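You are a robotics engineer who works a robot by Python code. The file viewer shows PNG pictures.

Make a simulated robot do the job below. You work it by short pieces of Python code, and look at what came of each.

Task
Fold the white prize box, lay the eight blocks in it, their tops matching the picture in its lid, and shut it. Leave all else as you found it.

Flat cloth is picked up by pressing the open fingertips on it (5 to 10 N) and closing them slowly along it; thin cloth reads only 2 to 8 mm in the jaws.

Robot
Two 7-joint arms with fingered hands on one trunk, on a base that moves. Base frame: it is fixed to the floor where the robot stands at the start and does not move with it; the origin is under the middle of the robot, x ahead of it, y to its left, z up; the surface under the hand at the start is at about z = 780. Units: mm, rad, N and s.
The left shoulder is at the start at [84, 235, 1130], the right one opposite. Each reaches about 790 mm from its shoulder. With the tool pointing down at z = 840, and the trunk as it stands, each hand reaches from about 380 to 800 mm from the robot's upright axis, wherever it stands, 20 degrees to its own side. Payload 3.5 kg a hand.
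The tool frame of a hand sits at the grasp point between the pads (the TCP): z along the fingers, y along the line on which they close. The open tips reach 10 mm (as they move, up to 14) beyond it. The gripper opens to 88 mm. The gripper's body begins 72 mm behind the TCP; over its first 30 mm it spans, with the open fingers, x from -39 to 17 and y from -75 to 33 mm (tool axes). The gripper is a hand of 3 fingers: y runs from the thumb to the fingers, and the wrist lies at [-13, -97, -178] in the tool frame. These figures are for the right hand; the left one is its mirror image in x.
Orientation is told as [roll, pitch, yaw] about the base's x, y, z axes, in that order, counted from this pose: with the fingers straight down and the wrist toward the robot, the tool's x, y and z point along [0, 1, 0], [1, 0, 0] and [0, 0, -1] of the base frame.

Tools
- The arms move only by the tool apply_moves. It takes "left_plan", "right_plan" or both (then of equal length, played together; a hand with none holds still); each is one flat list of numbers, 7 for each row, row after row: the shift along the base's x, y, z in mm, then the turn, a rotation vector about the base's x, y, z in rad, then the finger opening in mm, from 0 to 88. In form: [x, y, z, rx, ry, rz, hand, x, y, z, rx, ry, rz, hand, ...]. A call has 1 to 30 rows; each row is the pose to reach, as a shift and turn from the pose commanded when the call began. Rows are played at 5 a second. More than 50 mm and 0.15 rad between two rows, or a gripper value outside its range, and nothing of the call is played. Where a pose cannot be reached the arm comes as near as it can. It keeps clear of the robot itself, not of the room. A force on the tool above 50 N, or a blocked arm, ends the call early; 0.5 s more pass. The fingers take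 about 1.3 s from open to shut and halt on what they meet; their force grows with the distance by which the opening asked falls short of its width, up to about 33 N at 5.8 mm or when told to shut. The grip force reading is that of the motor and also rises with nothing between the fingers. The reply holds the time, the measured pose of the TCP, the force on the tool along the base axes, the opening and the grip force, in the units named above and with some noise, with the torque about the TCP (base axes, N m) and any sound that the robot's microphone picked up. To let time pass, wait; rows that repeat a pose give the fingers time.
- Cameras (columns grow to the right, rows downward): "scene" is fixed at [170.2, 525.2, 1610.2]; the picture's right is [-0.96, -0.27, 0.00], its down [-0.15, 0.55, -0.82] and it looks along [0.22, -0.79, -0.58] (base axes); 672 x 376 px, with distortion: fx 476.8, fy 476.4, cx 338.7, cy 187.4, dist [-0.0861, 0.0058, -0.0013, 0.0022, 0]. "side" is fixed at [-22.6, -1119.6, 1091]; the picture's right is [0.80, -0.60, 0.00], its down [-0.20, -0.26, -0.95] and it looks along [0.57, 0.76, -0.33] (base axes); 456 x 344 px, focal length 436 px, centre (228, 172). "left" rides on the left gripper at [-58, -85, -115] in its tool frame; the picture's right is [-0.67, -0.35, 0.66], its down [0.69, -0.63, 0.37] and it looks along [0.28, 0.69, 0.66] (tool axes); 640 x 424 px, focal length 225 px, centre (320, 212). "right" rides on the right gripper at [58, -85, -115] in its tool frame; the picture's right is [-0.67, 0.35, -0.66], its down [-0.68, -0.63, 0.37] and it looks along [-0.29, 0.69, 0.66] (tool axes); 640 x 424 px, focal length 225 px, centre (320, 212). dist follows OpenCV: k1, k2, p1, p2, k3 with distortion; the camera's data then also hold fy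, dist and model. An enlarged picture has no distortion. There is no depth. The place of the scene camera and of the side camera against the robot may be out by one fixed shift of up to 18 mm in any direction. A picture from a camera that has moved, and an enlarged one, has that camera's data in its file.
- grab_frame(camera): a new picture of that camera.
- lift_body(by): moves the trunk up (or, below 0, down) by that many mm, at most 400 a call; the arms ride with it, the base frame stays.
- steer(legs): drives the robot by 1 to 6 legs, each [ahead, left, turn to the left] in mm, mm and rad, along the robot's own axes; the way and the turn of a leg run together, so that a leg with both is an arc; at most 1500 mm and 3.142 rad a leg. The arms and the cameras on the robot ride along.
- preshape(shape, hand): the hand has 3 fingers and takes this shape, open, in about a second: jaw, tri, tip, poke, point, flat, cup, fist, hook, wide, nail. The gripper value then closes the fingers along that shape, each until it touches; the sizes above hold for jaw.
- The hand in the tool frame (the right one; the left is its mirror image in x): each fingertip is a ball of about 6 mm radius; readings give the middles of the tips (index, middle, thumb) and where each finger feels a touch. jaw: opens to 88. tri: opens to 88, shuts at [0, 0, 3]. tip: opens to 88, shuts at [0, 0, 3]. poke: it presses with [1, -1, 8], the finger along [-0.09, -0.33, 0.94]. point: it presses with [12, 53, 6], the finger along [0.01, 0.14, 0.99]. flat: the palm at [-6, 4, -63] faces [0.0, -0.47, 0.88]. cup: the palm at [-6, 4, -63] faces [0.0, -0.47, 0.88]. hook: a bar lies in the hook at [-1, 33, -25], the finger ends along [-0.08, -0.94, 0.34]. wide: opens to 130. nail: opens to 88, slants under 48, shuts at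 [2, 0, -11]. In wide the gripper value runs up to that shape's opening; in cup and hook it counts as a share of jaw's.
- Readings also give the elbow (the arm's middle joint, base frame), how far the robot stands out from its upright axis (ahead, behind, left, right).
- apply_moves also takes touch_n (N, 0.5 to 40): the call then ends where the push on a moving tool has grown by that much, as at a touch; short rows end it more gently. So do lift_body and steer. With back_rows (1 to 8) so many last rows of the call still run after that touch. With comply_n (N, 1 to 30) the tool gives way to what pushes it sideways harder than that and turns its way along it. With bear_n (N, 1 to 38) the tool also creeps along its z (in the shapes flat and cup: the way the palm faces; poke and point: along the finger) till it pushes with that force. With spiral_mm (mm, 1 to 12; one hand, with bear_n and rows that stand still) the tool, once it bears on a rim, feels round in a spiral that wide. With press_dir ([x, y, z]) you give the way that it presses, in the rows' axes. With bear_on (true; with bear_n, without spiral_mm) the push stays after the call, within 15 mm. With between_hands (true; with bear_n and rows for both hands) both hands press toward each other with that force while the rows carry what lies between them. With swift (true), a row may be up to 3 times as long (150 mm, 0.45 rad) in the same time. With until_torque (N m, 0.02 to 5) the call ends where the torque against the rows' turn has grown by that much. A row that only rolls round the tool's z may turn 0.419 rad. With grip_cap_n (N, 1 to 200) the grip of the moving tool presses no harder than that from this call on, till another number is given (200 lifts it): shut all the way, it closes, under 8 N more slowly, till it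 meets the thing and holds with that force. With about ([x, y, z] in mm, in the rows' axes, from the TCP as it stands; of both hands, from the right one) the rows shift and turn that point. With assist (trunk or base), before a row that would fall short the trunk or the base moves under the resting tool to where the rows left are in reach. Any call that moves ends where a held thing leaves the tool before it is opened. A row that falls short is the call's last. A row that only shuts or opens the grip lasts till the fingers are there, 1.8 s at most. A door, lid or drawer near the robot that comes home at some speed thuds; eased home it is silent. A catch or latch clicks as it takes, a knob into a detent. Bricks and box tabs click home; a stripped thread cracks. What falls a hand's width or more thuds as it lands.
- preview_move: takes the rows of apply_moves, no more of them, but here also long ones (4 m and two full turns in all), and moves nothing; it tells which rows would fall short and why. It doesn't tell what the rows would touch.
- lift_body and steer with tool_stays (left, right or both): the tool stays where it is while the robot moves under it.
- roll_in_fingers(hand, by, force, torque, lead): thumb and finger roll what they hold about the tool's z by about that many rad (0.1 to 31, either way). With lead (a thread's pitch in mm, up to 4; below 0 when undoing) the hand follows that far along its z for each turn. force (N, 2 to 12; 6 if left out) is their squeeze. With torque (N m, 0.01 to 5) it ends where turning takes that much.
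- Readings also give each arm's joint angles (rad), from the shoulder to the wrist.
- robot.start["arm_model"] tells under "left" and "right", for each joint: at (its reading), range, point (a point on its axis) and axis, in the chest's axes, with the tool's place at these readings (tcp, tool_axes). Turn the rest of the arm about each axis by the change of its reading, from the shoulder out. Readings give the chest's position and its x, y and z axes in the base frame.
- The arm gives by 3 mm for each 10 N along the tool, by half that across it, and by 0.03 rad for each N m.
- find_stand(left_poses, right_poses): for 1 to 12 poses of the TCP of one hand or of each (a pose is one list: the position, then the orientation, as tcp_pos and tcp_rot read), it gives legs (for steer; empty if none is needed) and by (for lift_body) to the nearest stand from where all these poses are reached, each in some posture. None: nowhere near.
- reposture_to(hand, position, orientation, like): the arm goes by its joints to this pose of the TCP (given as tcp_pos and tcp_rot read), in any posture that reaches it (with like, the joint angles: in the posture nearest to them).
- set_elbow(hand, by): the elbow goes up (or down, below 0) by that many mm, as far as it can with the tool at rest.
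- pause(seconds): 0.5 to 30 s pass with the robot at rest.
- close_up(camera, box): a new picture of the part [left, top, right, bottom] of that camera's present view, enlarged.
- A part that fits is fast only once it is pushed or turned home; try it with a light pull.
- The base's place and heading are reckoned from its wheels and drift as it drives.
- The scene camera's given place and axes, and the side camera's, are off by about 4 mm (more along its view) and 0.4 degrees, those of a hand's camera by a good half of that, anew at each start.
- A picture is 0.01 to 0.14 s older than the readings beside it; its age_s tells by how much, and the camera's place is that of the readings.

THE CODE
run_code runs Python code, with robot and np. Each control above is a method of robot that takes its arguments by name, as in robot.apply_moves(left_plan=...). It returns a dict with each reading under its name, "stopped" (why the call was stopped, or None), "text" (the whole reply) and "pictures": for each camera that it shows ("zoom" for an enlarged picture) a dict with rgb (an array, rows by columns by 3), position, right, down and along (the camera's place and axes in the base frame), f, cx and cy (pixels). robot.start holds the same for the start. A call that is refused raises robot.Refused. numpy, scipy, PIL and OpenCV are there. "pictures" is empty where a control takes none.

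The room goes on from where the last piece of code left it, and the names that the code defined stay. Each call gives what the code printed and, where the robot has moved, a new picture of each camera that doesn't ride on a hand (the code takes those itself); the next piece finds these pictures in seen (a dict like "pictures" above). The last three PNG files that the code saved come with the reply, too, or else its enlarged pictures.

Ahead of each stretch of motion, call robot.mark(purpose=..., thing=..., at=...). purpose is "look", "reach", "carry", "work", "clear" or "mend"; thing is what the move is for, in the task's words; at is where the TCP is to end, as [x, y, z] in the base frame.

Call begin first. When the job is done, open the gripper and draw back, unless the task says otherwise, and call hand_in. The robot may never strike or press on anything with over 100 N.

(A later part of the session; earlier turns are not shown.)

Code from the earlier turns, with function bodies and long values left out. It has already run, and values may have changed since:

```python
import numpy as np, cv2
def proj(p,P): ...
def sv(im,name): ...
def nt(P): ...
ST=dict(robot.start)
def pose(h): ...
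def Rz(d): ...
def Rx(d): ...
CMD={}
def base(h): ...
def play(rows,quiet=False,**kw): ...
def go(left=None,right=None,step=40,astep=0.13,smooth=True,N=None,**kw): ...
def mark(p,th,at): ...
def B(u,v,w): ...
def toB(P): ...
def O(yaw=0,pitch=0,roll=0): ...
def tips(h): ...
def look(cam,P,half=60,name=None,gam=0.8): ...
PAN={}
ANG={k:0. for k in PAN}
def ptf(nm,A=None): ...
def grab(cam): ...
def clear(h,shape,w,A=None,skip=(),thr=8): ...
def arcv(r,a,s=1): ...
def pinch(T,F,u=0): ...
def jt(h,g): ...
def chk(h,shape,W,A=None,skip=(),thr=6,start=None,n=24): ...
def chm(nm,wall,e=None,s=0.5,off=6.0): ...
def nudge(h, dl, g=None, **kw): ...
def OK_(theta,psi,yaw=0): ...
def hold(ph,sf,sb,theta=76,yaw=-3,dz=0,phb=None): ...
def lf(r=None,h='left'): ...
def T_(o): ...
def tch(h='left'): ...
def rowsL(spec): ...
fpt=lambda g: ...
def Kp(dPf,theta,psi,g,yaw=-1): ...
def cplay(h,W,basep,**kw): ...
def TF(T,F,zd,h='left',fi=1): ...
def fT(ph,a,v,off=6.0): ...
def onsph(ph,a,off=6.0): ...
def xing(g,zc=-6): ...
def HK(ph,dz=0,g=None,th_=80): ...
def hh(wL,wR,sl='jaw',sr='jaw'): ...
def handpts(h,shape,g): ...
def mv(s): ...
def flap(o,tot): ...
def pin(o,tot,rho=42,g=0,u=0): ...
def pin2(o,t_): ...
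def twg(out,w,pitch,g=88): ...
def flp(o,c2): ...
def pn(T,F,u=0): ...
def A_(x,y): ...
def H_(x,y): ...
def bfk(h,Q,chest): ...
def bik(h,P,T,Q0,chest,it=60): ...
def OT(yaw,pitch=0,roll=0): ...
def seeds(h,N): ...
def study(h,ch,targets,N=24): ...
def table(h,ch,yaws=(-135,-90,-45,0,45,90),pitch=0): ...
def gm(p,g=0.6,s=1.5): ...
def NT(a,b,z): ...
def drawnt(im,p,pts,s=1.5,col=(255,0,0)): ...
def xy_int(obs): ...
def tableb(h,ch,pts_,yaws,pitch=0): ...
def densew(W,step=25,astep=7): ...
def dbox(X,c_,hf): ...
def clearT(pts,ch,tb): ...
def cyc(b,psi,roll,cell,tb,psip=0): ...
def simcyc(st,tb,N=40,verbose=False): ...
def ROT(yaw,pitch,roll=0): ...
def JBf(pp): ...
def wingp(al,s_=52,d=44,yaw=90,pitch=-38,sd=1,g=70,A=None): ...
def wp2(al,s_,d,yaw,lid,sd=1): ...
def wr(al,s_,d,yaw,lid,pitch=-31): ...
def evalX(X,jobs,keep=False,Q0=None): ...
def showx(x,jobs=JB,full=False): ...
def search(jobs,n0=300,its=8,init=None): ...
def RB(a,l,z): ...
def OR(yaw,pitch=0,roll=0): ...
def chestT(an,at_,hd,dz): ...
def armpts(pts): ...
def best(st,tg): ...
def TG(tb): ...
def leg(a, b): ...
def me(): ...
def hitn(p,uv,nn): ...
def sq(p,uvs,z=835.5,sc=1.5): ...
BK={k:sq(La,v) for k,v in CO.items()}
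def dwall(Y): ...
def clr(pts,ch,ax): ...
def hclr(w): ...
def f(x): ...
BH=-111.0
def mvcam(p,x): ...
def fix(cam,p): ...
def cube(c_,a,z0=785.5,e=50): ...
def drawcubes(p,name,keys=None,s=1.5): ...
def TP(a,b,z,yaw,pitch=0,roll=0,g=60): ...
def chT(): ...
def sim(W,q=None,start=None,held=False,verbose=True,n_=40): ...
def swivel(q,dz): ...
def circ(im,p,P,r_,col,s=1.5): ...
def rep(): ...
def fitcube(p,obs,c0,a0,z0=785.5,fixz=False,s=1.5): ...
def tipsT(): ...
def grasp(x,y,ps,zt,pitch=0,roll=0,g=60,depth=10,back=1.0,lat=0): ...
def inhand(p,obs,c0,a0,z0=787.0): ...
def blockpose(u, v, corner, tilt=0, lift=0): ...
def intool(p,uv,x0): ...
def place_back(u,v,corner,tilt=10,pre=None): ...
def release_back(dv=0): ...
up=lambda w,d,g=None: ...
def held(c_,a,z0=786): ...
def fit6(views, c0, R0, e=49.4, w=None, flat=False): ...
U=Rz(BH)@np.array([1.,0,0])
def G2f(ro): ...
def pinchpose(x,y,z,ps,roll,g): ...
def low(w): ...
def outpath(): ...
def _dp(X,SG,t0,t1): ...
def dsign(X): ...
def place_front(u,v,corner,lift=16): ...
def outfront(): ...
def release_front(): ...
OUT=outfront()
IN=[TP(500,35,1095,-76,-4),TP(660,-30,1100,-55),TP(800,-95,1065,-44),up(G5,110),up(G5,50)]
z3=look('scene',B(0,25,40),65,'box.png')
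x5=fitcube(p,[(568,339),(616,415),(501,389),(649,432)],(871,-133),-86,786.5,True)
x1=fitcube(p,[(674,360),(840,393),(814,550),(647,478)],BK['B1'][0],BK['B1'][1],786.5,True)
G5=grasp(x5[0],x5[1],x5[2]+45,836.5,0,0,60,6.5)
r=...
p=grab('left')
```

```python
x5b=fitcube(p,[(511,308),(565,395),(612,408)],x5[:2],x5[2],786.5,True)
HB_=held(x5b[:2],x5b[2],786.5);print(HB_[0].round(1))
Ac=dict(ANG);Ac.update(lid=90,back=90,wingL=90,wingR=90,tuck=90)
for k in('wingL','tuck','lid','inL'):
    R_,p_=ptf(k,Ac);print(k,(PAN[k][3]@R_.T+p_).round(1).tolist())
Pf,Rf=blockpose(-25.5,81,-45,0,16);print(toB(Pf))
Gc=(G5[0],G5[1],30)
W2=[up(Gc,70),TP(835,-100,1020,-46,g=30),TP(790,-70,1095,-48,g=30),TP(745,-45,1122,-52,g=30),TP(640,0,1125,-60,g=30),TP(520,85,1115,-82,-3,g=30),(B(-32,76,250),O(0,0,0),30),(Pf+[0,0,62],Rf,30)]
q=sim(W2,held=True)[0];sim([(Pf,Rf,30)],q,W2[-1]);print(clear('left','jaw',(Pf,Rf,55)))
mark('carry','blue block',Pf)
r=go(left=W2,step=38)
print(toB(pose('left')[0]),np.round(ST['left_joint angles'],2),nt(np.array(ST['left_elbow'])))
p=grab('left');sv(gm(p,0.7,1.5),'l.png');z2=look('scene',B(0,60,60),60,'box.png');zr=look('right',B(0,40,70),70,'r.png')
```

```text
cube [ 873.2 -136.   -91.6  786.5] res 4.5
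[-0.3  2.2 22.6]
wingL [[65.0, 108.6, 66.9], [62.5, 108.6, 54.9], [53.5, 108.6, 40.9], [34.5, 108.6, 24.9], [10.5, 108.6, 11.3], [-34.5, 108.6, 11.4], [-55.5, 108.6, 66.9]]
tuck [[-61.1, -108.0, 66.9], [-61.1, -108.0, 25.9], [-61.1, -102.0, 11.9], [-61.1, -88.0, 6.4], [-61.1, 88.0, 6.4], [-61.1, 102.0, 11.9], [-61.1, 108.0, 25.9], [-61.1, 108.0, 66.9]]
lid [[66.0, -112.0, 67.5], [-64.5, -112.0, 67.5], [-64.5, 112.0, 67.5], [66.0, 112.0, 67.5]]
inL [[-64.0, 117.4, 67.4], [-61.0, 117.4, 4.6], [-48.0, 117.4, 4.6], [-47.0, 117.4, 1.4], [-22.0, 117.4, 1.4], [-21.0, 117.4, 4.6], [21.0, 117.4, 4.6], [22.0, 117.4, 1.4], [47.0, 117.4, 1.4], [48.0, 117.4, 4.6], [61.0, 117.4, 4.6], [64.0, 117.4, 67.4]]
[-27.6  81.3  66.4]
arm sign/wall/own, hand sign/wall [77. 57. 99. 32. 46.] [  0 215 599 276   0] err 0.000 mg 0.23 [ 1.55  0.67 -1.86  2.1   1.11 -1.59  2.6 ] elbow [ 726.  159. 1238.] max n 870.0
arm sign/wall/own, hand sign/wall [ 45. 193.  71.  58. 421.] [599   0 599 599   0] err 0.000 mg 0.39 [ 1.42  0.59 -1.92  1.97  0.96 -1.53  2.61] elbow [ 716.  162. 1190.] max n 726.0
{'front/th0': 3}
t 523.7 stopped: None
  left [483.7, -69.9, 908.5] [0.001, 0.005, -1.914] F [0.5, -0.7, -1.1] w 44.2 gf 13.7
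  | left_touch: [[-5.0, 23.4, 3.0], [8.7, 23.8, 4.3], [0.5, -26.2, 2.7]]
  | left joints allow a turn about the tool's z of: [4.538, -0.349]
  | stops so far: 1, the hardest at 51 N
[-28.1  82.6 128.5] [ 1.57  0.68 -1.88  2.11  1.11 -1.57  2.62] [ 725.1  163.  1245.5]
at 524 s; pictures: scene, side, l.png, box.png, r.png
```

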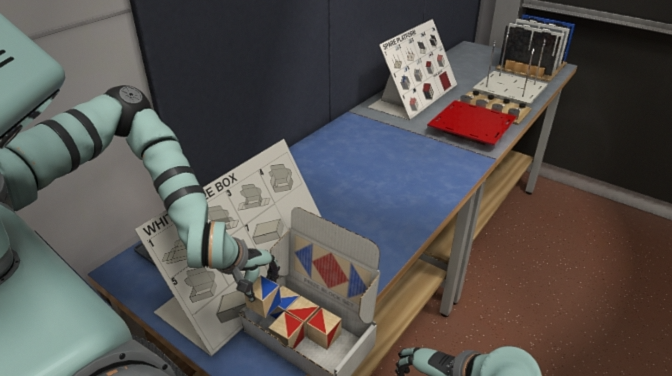

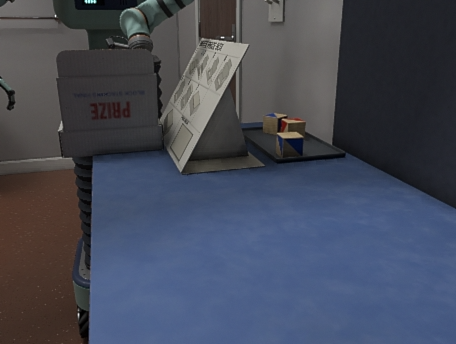

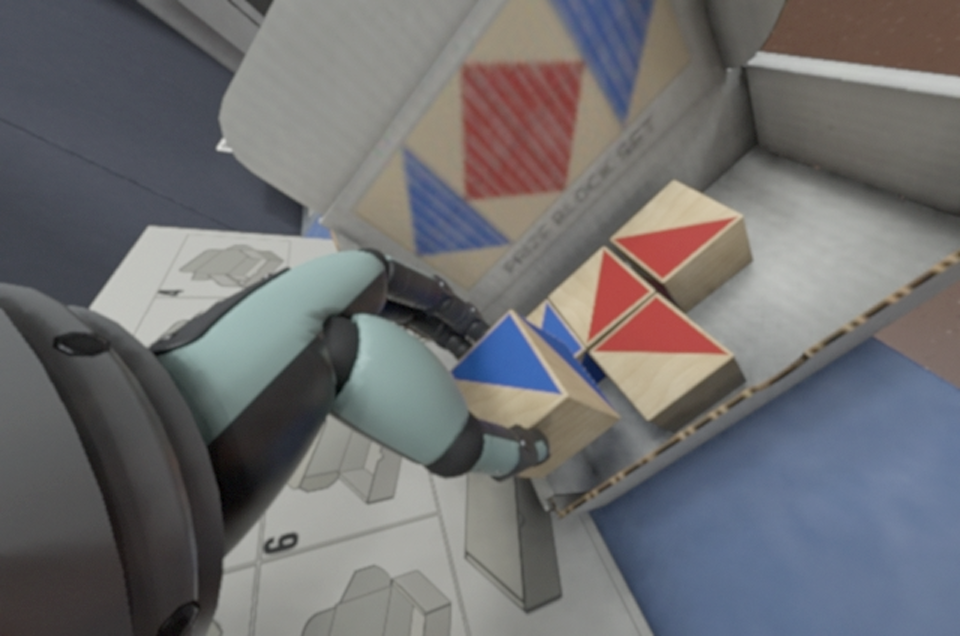

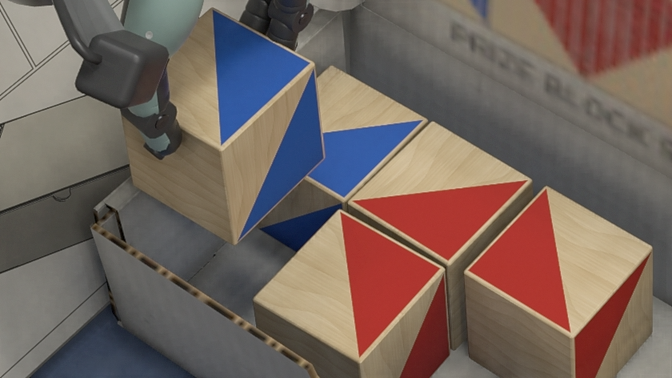

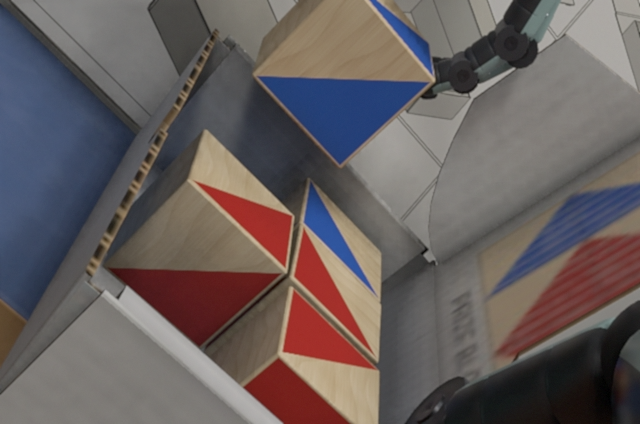

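```python
im=gm(z3,0.6,1)[90:230,110:290];im=cv2.resize(im,None,fx=6,fy=6,interpolation=cv2.INTER_CUBIC)
def dl(im,pp,a,b,col,off=(110,90),s=6):
    uv=(proj(pp,np.array([B(*a),B(*b)]))-off)*s;cv2.line(im,tuple(uv[0].astype(int)),tuple(uv[1].astype(int)),col,1,cv2.LINE_AA)
for v_,c_ in((105,(0,255,0)),(110,(255,255,0)),(115,(255,0,0)),(120,(0,255,255))): dl(im,z3,(-50,v_,6.5),(-25,v_,6.5),c_);dl(im,z3,(-6,v_,6.5),(3,v_,6.5),c_)
sv(im,'a.png')
pl,Rl=pose('left');c0=pl+Rl@HB_[0];R0=Rl@HB_[1];print(toB(c0))
oS=[(315,65),(222,150),(235,245),(325,158),(213,8),(133,184)];oL=[(512,311),(566,396),(619,417)];oR=[(435,81),(340,166),(253,74)]
cR,RR=fit6([(z2,1,oS),(p,1.5,oL),(zr,1,oR)],c0,R0)
fit6([(z2,1,[(340,210),(444,268),(360,362),(253,300)]),(p,1.5,[(657,294),(733,353),(648,422),(589,352),(746,385)]),(zr,1,[(205,130),(294,214),(287,274),(189,179),(105,268)])],B(-28,30,31),Rz(BH))
fit6([(z2,1,[(333,66),(427,120),(344,200)]),(p,1.5,[(547,301),(585,351)]),(zr,1,[(308,178),(381,252),(380,303),(301,225)])],B(24,82,31),Rz(BH))
```

```text
[-26.   82.3 105.9]
centre [-31.3  84.5 108.7] rot(box) [1.2 0.2 2.4] res 2.9
centre [-28.7  29.6  31.4] rot(box) [ 1.  -0.1  2.5] res 2.7
centre [25.3 82.9 30.8] rot(box) [ 1.6 -0.7  0.1] res 2.3
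at 524 s; pictures: a.png
```

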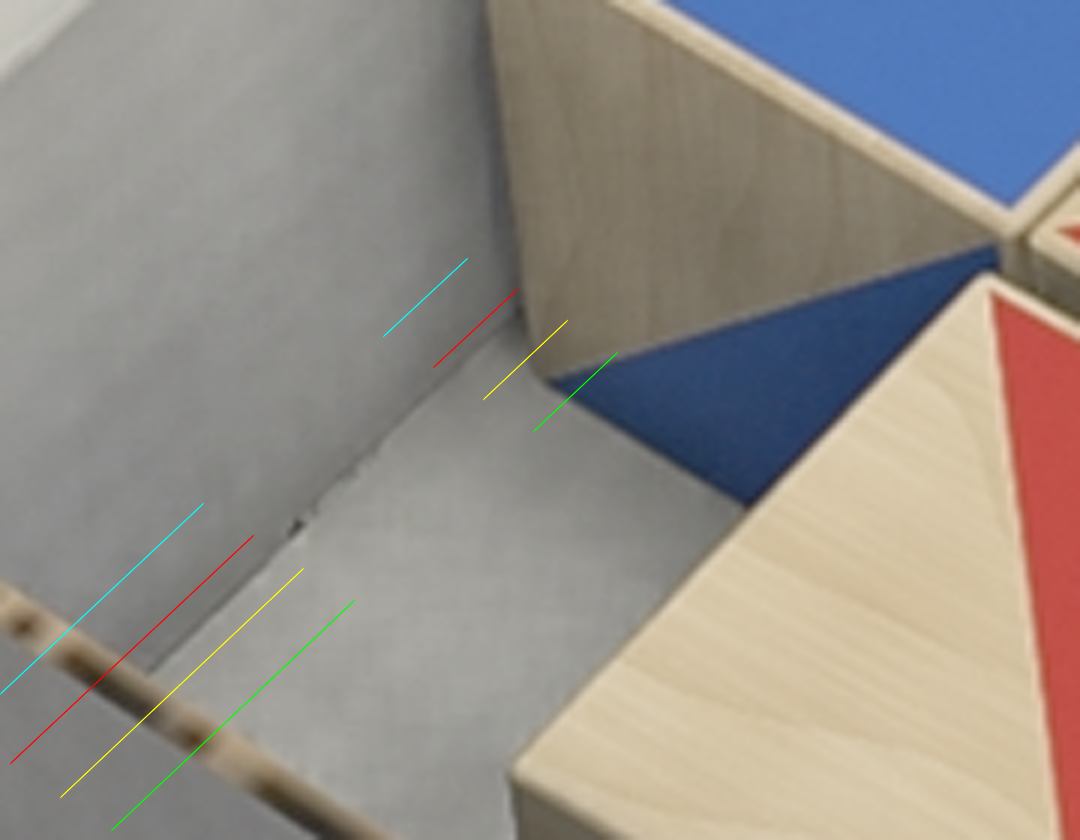

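```python
Rb=Rz(BH)@Rz(1.8)@Rx(0.8)@Rz(-BH)@R0;cb=B(-30.8,84.2,105.9);HB_=(Rl.T@(cb-pl),Rl.T@Rb);print(HB_[0].round(1))
Pf,Rf=blockpose(-28.3,83,-45,0,16);Vv=Rz(BH)@np.array([0,1.,0])
r=go(left=[(Pf+[0,0,40]-0.5*U,Rf,30),(Pf+[0,0,8],Rf,30),(Pf+[0,0,3]-5*Vv,Rf,30)],step=12,touch_n=4,smooth=False)
e=Pf+[0,0,3]-5*Vv-pose('left')[0];print('err',(Rz(-BH)@e).round(1));e[2]=0
if not r['stopped']:
    r=play({'left':[(Pf-5*Vv+e*0.8+[0,0,d],Rf,30) for d in(1.5,0,-1.5,-3,-4.5)]},touch_n=2.5);print(toB(pose('left')[0]),toB(Pf),lf(),tips('left'))
p=grab('left');sv(gm(p,0.7,1.5),'l.png');z2=look('scene',B(0,50,40),60,'box.png');zr=look('right',B(0,40,50),70,'r.png')
```

```text
[ 1.6 -2.6 22.6]
t 526.5 stopped: None
  left [480.1, -69.3, 848.7] [-0.011, 0.006, -1.94] F [0.2, 0.2, -0.3] w 42.6 gf 14.2
  | left_touch: [[-4.7, 24.0, 2.6], [8.9, 24.9, 3.7], [1.4, -25.9, 2.4]]
  | left joints allow a turn about the tool's z of: [5.236, -0.524]
  | stops so far: 1, the hardest at 51 N
err [ 1.7 -2.4  0.7]
t 528.2 stopped: stopped in row 5 (left hand): the force on the tool changed by as much as was asked; the commanded pose now lies on the row's line, as far along as the tool got
  left [478.4, -71.7, 843.7] [-0.013, 0.007, -1.94] F [0.0, -0.2, -1.1] w 43.5 gf 13.8
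  | left_touch: [[-4.9, 24.1, 2.2], [10.1, 24.4, 3.4], [-0.1, -27.1, 2.2]]
  | left joints allow a turn about the tool's z of: [5.411, -0.524]
  | stops so far: 1, the hardest at 51 N
  | stopped in row 5 (left hand): the force on the tool changed by as much as was asked; the commanded pose now lies on the row's line, as far along as the tool got
[-24.5  78.3  63.7] [-25.7  81.6  66.4] (array([ 0.2,  0.1, -1.1]), array([-0.  , -0.02, -0.01])) [[  1.9  72.9  60.7]
 [  3.5  87.1  60. ]
 [-54.4  78.9  61.2]]
at 528 s; pictures: scene, side, l.png, box.png, r.png
```

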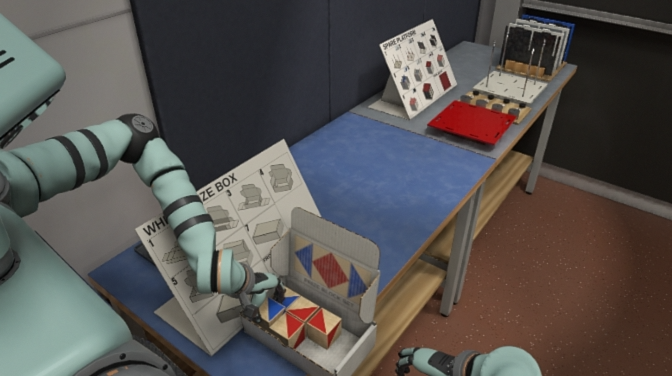

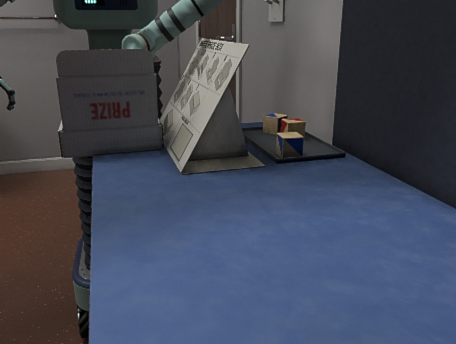

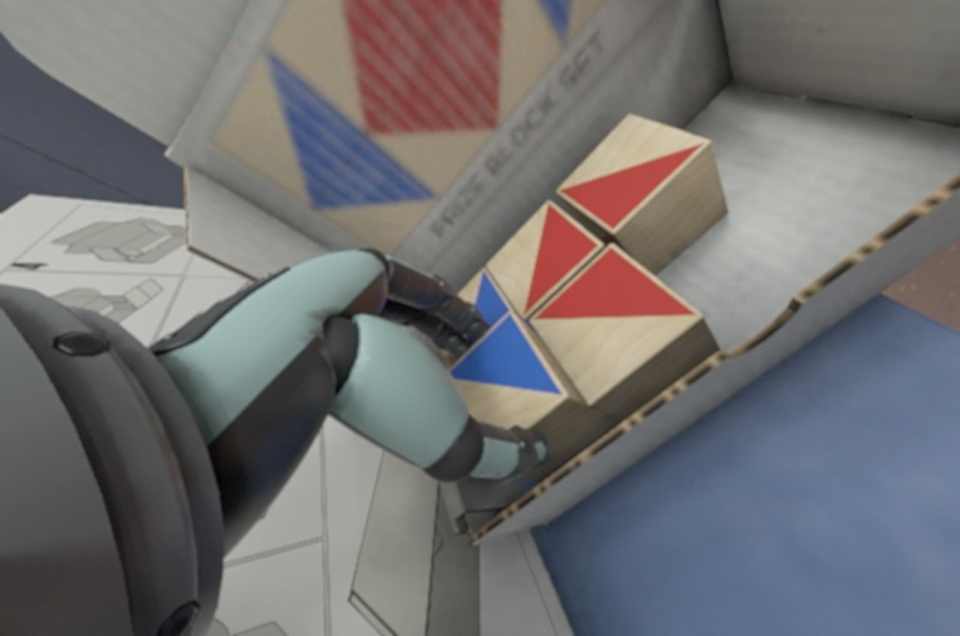

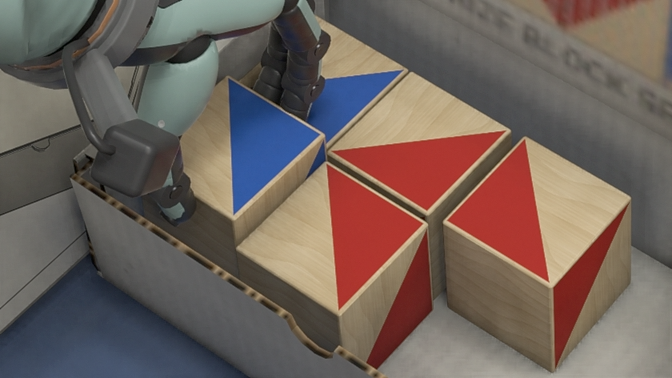

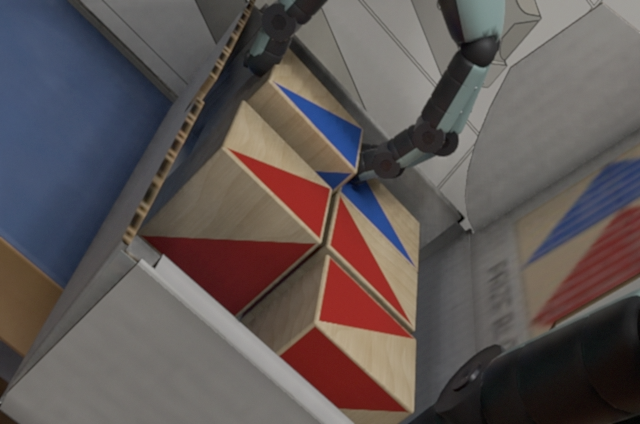

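```python
pl,Rl=pose('left');CMD.pop('left',None)
r=play({'left':[(pl-1.8*Vv+[0,0,1],Rl,30),(pl-3.2*Vv+[0,0,1],Rl,30),(pl-3.2*Vv+[0,0,1],Rl,48),(pl-3.2*Vv+[0,0,1.5],Rl,52)]},quiet=True)
Rd=O(0,8);ft=np.array([2.0,32,3.3])
Pd=B(23,83,60.0)-Rd@ft
mark('work','blue block',Pd-6*Vv)
print(clear('left','jaw',(Pd,Rd,52)));sim([(Pd,Rd,52)])
r=go(left=[(pl+[0,0,8]+4*U,O(0,3),52),(Pd+[0,0,3],Rd,52)],step=10,astep=0.06,touch_n=4)
print(tips('left'),lf())
p=grab('left');sv(gm(p,0.7,1.5),'l.png');z2=look('scene',B(0,50,40),60,'box.png');zr=look('right',B(0,40,50),70,'r.png')
```

```text
{}
arm sign/wall/own, hand sign/wall [ 48. 196.  74.  57. 427.] [  0 599   0 599   0] err 0.000 mg 0.42 [ 1.47  0.62 -1.91  1.85  1.07 -1.28  2.35] elbow [ 718.  161. 1210.] max n 718.0
t 530.9 stopped: None
  left [474.3, -87.9, 850.2] [-0.003, 0.133, -1.939] F [-0.7, -0.3, -0.5] w 52.3 gf 0.0
  | left joints allow a turn about the tool's z of: [5.236, -1.571]
  | stops so far: 1, the hardest at 51 N
[[ 23.2  75.4  63. ]
 [ 23.7  89.7  62.6]
 [-40.5  79.8  72.4]] (array([ 0.5, -0.5, -0.5]), array([-0.03, -0.  ,  0.03]))
at 531 s; pictures: scene, side, l.png, box.png, r.png
```

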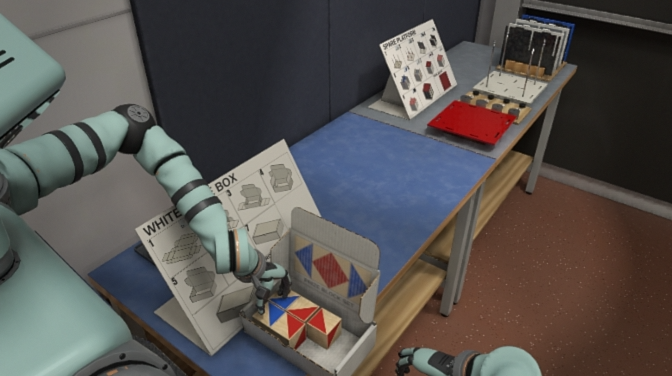

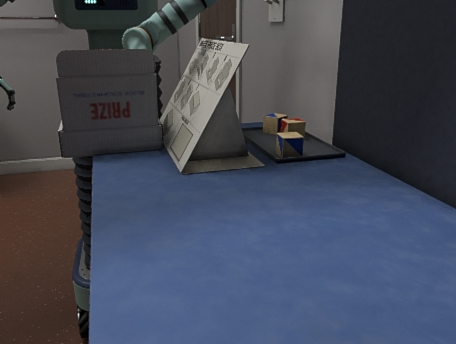

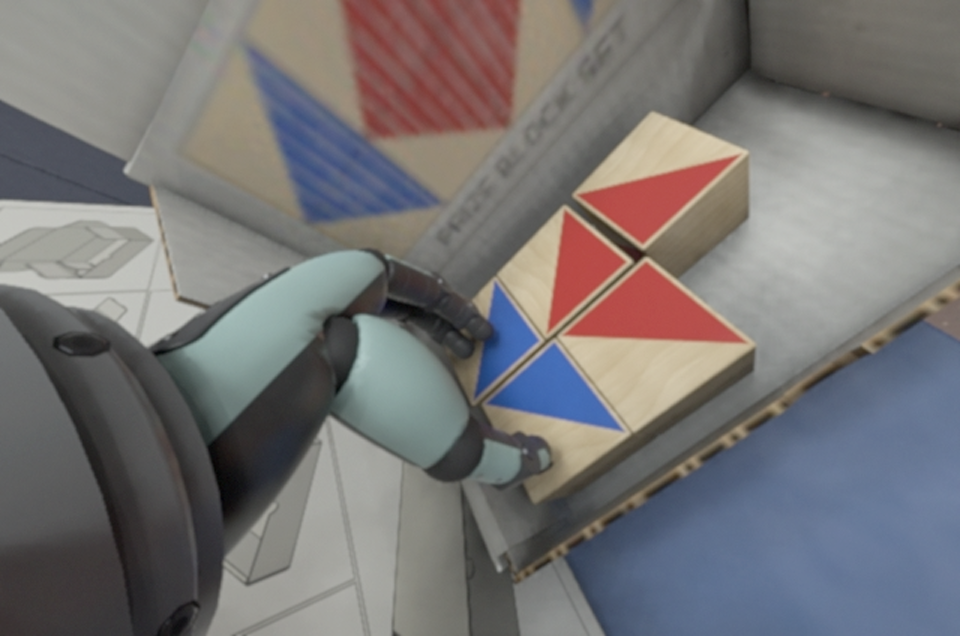

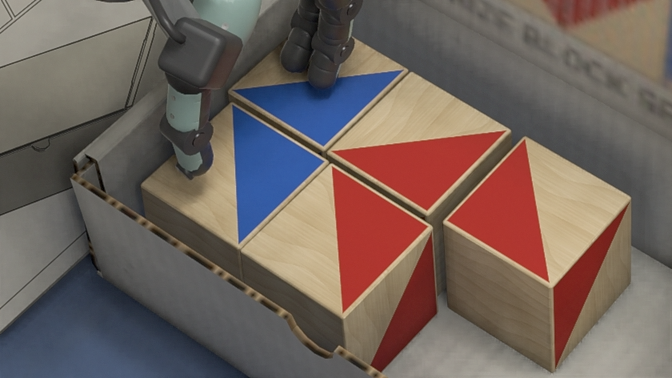

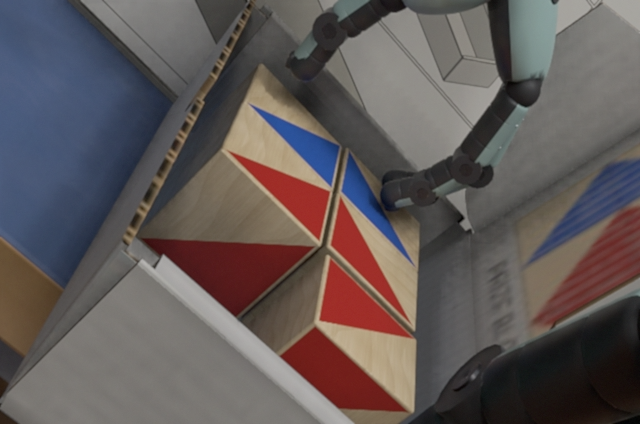

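```python
pb,Rb_=base('left')
r=play({'left':[(pb-[0,0,2]-d*Vv,Rb_,52) for d in(0,1.5,3.5,5.5,7.5,8.5)]},bear_n=2.2)
print(tips('left'),lf())
p=grab('left');sv(gm(p,0.7,1.5),'l.png');z2b=look('scene',B(0,50,40),60,'box.png')
```

```text
t 532.6 stopped: None
  left [464.7, -85.0, 847.4] [-0.001, 0.13, -1.938] F [0.8, 0.0, 3.9] w 51.8 gf 0.2
  | left_touch: [[-8.3, 33.5, 9.4], [8.2, 31.2, 10.7], -]
  | left joints allow a turn about the tool's z of: [5.236, -1.396]
  | stops so far: 1, the hardest at 51 N
[[ 24.   65.5  60.3]
 [ 24.3  79.2  61. ]
 [-39.8  69.8  69.5]] (array([-0.3,  0.7,  3.9]), array([ 0.03, -0.13,  0.03]))
at 533 s; pictures: scene, side, l.png, box.png
```

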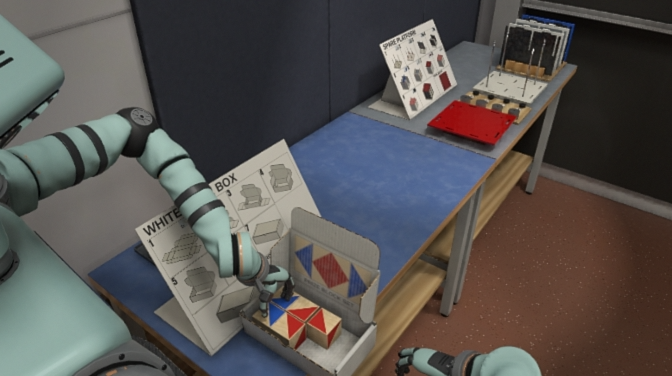

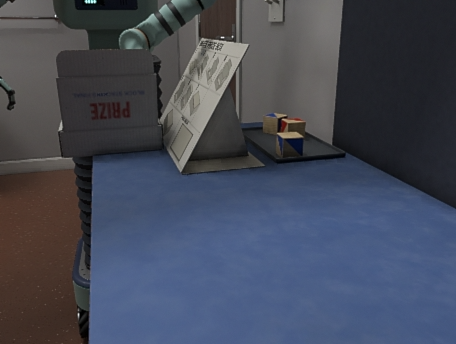

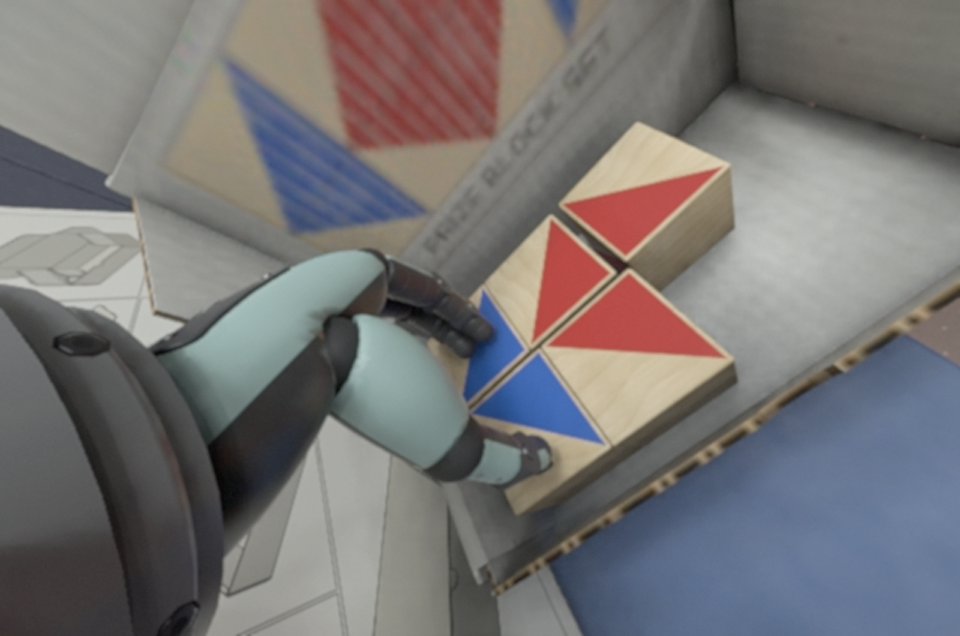

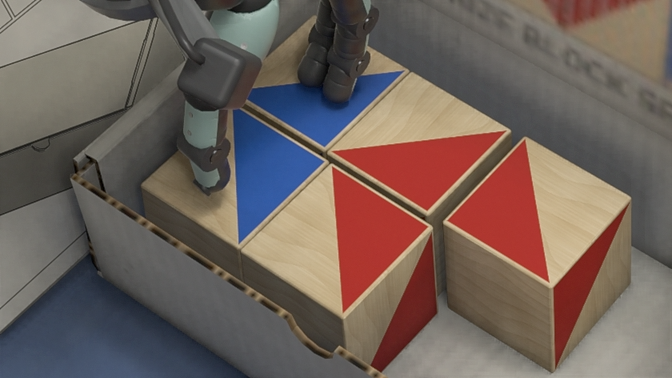

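```python
pb,Rb_=base('left')
r=play({'left':[(pb+[0,0,0.2]-d*Vv,Rb_,52) for d in(1.5,3.5,5.5,6.5)]});CMD.pop('left',None)
print(tips('left'),lf())
p=grab('left');sv(gm(p,0.7,1.5),'l.png');z2c=look('scene',B(0,50,40),60,'box.png')
```

```text
t 533.8 stopped: None
  left [460.2, -82.0, 847.6] [-0.001, 0.132, -1.94] F [0.5, 0.1, 1.5] w 52.2 gf 0.1
  | left_touch: [[-8.9, 35.1, 9.9], -, -]
  | left joints allow a turn about the tool's z of: [5.236, -0.698]
  | stops so far: 1, the hardest at 51 N
[[ 22.7  60.1  60.4]
 [ 23.3  74.8  60.1]
 [-41.   64.6  69.8]] (array([-0.3,  0.4,  1.5]), array([-0.  , -0.04,  0.01]))
at 534 s; pictures: scene, side, l.png, box.png
```

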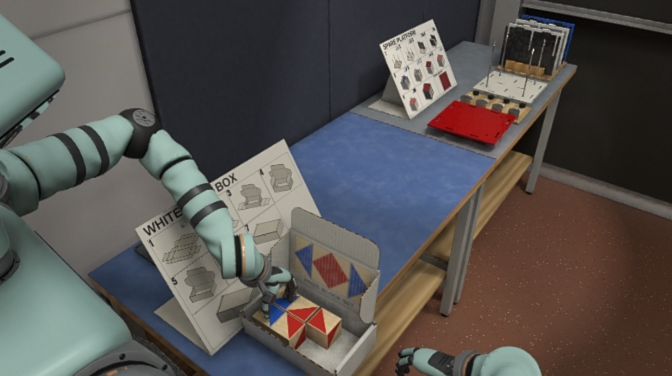

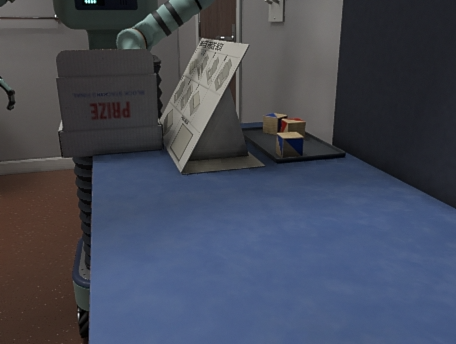

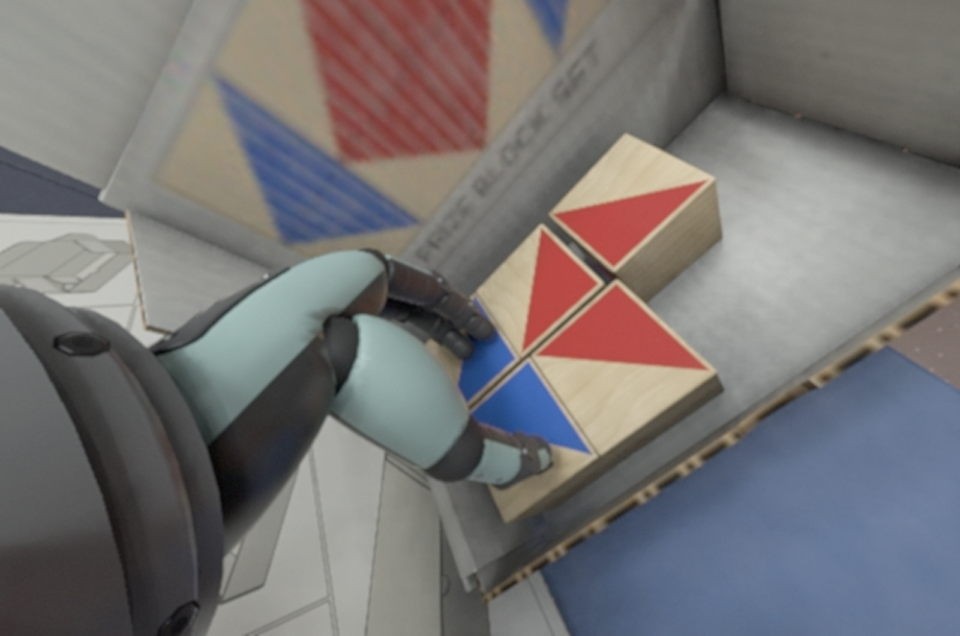

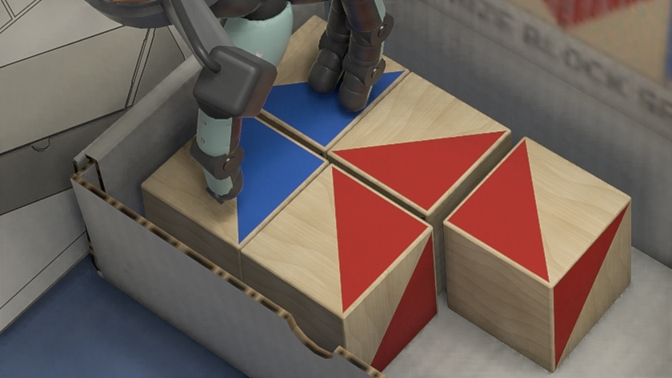

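```python
pl,Rl=pose('left')
OUT=[(pl+[0,0,25]-4*U,O(0,5),55),(pl+[0,0,75]-15*U,O(0,0),58),(B(-28,55,250),O(0,-4),60)]
G7=grasp(871.8,13.2,-4,836.5,0,0,62,6.5)
IN=[TP(520,50,1095,-76,-4),TP(660,10,1100,-50),TP(795,10,1065,-20),up(G7,110),up(G7,50)]
for k in (2,3,4,5): q7=sim(OUT+IN[:k])[0]
q7=sim(OUT+IN+[G7])[0];print(chk('left','jaw',OUT))
```

```text
arm sign/wall/own, hand sign/wall [ 62.  92. 106.  43. 253.] [  0 599  76 583 599] err 0.000 mg 0.29 [ 1.93  1.21 -1.83  1.99  1.76 -1.7   2.47] elbow [ 835.  242. 1368.] max n 835.0
arm sign/wall/own, hand sign/wall [ 62.  58. 106.  38. 108.] [  0 599  61 522 599] err 0.000 mg 0.29 [ 1.86  1.35 -1.96  1.83  1.82 -1.76  2.68] elbow [ 869.  267. 1351.] max n 869.0
arm sign/wall/own, hand sign/wall [ 62.  51. 106.  39.  32.] [  0 537  46 414 599] err 0.000 mg 0.24 [ 1.57  1.25 -2.02  1.56  1.7  -1.54  2.77] elbow [ 869.  244. 1290.] max n 876.0
arm sign/wall/own, hand sign/wall [ 43.  49. 106.  39.  32.] [599 506  46 383 568] err 0.000 mg 0.22 [ 1.45  1.15 -2.03  1.46  1.61 -1.42  2.78] elbow [ 857.  228. 1254.] max n 878.0
arm sign/wall/own, hand sign/wall [ 42.  49. 106.  39.  32.] [568 476  46 353 522] err 0.000 mg 0.22 [ 1.34  1.05 -2.02  1.33  1.56 -1.33  2.77] elbow [ 843.  218. 1219.] max n 878.0
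{}
at 534 s; pictures: none, as the robot has not moved
```

```python
mark('reach','red block',G7[0])
r=go(left=OUT+IN,step=42)
print(nt(pose('left')[0]),np.round(ST['left_joint angles'],2),nt(np.array(ST['left_elbow'])))
p=grab('left');drawcubes(p,'l.png',['R7','B1','B8']);z3=look('scene',B(0,25,40),65,'box.png')
```

```text
t 538.8 stopped: None
  left [817.4, -301.0, 883.3] [0.001, 0.003, -0.434] F [0.5, 0.1, -0.1] w 60.3 gf 0.1
  | left joints allow a turn about the tool's z of: [3.142, -0.873]
  | stops so far: 1, the hardest at 51 N
[871.   11.9 883.3] [ 1.46  1.17 -2.03  1.48  1.62 -1.42  2.78] [ 857.1  230.9 1254.5]
at 539 s; pictures: scene, side, l.png, box.png
```

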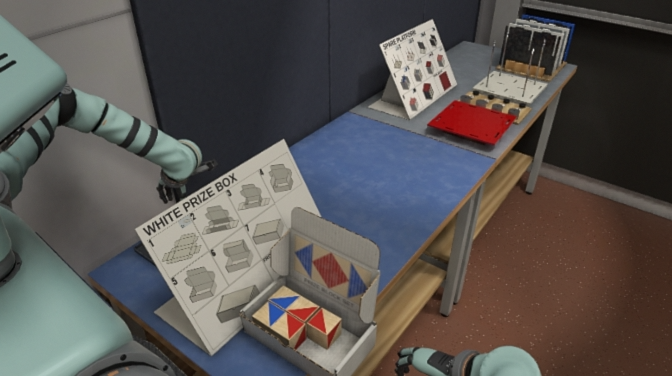

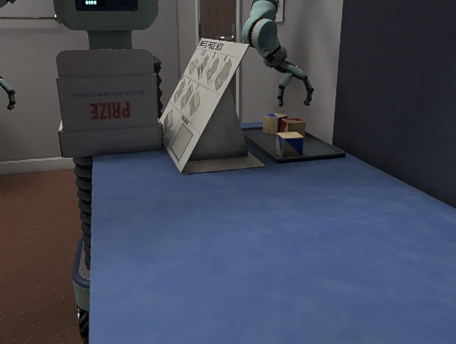

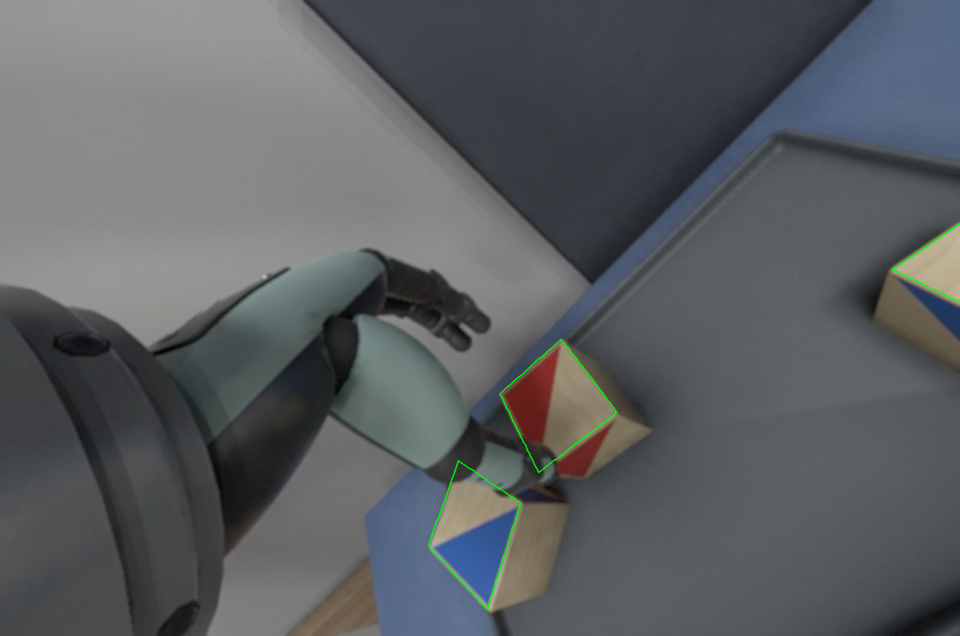

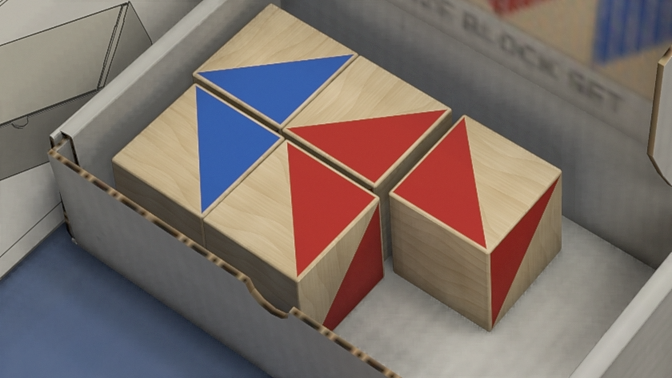

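```python
for nm,ob,g0 in(('B6',[(272,4),(357,55),(281,126),(193,73)],(24,83)),('B5',[(195,83),(283,136),(200,217),(111,160)],(-28,80)),('R3',[(287,140),(379,197),(297,282),(202,219),(383,274)],(-28,29)),('R2',[(360,56),(452,110),(373,188),(282,128)],(24,31)),('R4',[(464,114),(562,170),(490,252),(390,192),(492,332)],(25,-26))):
    print(nm,end=' ');fit6([(z3,1,ob)],B(*g0,31.5),Rz(BH),flat=True)
x7=fitcube(p,[(562,339),(617,413),(500,393),(652,431)],BK['R7'][0],BK['R7'][1],786.5,True)
x8=fitcube(p,[(521,503),(490,610),(429,546),(568,502),(549,590)],BK['B8'][0],BK['B8'][1],786.5,True)
G7=grasp(x7[0],x7[1],x7[2]-45,836.5,0,0,60,6.5)
r=go(left=[G7],step=14,touch_n=4)
if not r['stopped']:
    r=play({'left':[(G7[0],G7[1],30)]})
print(nt(pose('left')[0]),nt(G7[0]),np.round(ST['left_joint angles'],2))
BK['R7']=(x7[:2],x7[2],50)
p=grab('left');drawcubes(p,'l.png',['R7','B8'])
```

```text
B6 centre [25.  82.8 31.5] rot(box) [ 0.   0.  -0.6] res 0.7
B5 centre [-28.8  78.8  31.5] rot(box) [-0.  -0.   0.1] res 0.7
R3 centre [-29.1  26.7  31.5] rot(box) [ 0.  -0.  -0.5] res 1.2
R2 centre [24.2 31.2 31.5] rot(box) [ 0.  -0.  -1.2] res 1.2
R4 centre [ 25.5 -26.2  31.5] rot(box) [0.  0.  0.6] res 1.5
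cube [871.3  12.8  40.  786.5] res 1.0
cube [850.5  90.  167.9 786.5] res 2.5
t 541.7 stopped: None
  left [816.8, -299.6, 832.4] [0.005, 0.003, -0.453] F [0.4, 0.1, -0.9] w 59.7 gf 0.0
  | left joints allow a turn about the tool's z of: [2.967, -0.873]
  | stops so far: 1, the hardest at 51 N
t 542.9 stopped: None
  left [816.8, -299.6, 832.4] [0.005, 0.001, -0.453] F [0.0, 0.5, 0.7] w 44.6 gf 14.2
  | left_mean force: [-0.05, -0.09, 0.05]
  | left_touch: [[-5.2, 24.4, 4.3], [9.4, 25.3, 2.8], [0.5, -25.6, 2.9]]
  | right_mean force: [0.06, -0.01, -0.07]
  | left joints allow a turn about the tool's z of: [2.967, -0.873]
  | stops so far: 1, the hardest at 51 N
[869.9  13.  832.4] [870.2  11.9 833.3] [ 1.35  1.07 -2.02  1.36  1.55 -1.33  2.77]
at 543 s; pictures: scene, side, l.png
```

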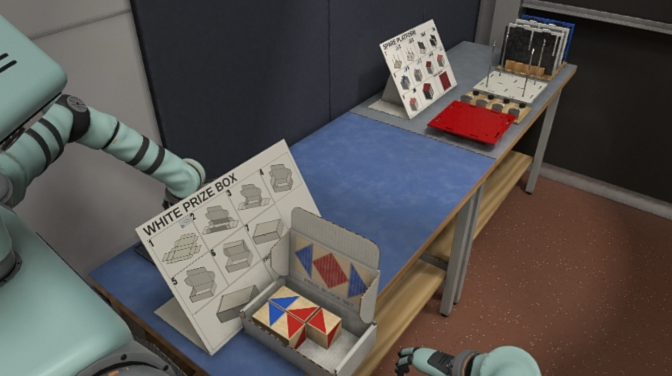

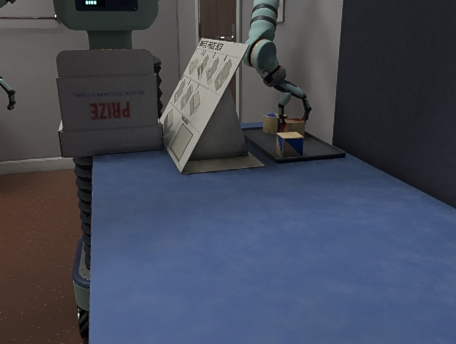

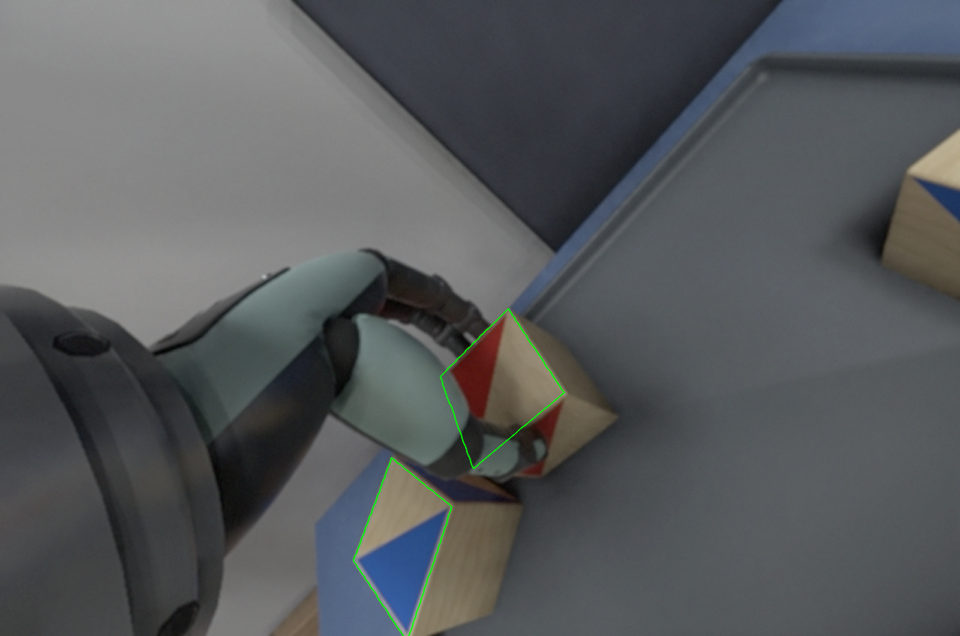

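```python
BK['B8']=(np.array([851.,90.5]),167.3,50)
HB_=held(x7[:2],x7[2],786.5);HB_[0][1]=-1.0;print(HB_[0].round(1))
Pf,Rf=blockpose(-27.5,-27,45,0,16);print(toB(Pf))
Gc=(G7[0],G7[1],30)
W2=[up(Gc,70),TP(840,8,1010,-12,g=30),TP(795,5,1085,-22,g=30),TP(745,0,1122,-32,g=30),TP(640,10,1125,-55,g=30),TP(470,75,1112,-84,-2,g=30),(B(-32,-20,250),O(0,0,0),30),(Pf+[0,0,62],Rf,30)]
q=sim(W2,held=True)[0];sim([(Pf,Rf,30)],q,W2[-1]);print(clear('left','jaw',(Pf,Rf,55)),chk('left','jaw',W2[5:],start=W2[4]),hh((Pf,Rf,55),(*pose('right'),40)))
mark('carry','red block',Pf)
r=go(left=W2,step=38)
print(toB(pose('left')[0]),np.round(ST['left_joint angles'],2),nt(np.array(ST['left_elbow'])))
p=grab('left');sv(gm(p,0.7,1.5),'l.png');z2=look('scene',B(-10,-15,60),60,'box.png');zr=look('right',B(-10,-20,70),80,'r.png')
```

```text
[-0.2 -1.  20.9]
[-26.5 -26.9  64.7]
arm sign/wall/own, hand sign/wall [42. 50. 98. 33. 41.] [ 30 138 599 276   0] err 0.000 mg 0.22 [ 1.67  0.33 -1.84  1.81  1.29 -1.56  2.61] elbow [ 616.  154. 1239.] max n 877.0
arm sign/wall/own, hand sign/wall [107. 218.  70. 152. 524.] [599 599 599 599   0] err 0.000 mg 0.39 [ 1.54  0.25 -1.91  1.68  1.15 -1.5   2.61] elbow [ 607.  160. 1191.] max n 616.0
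{'front/th0': 4} {} (137, 'cam', 'ix1')
t 548.8 stopped: None
  left [379.2, -32.7, 906.7] [0.002, 0.004, -1.939] F [0.3, 0.7, -0.9] w 43.4 gf 13.9
  | left_touch: [[-5.5, 24.1, 3.4], [9.4, 25.2, 3.0], [1.5, -26.6, 1.9]]
  | left joints allow a turn about the tool's z of: [3.491, -0.524]
  | stops so far: 1, the hardest at 51 N
[-25.4 -28.3 126.7] [ 1.66  0.33 -1.85  1.82  1.27 -1.55  2.61] [ 616.7  153.7 1243.6]
at 549 s; pictures: scene, side, l.png, box.png, r.png
```

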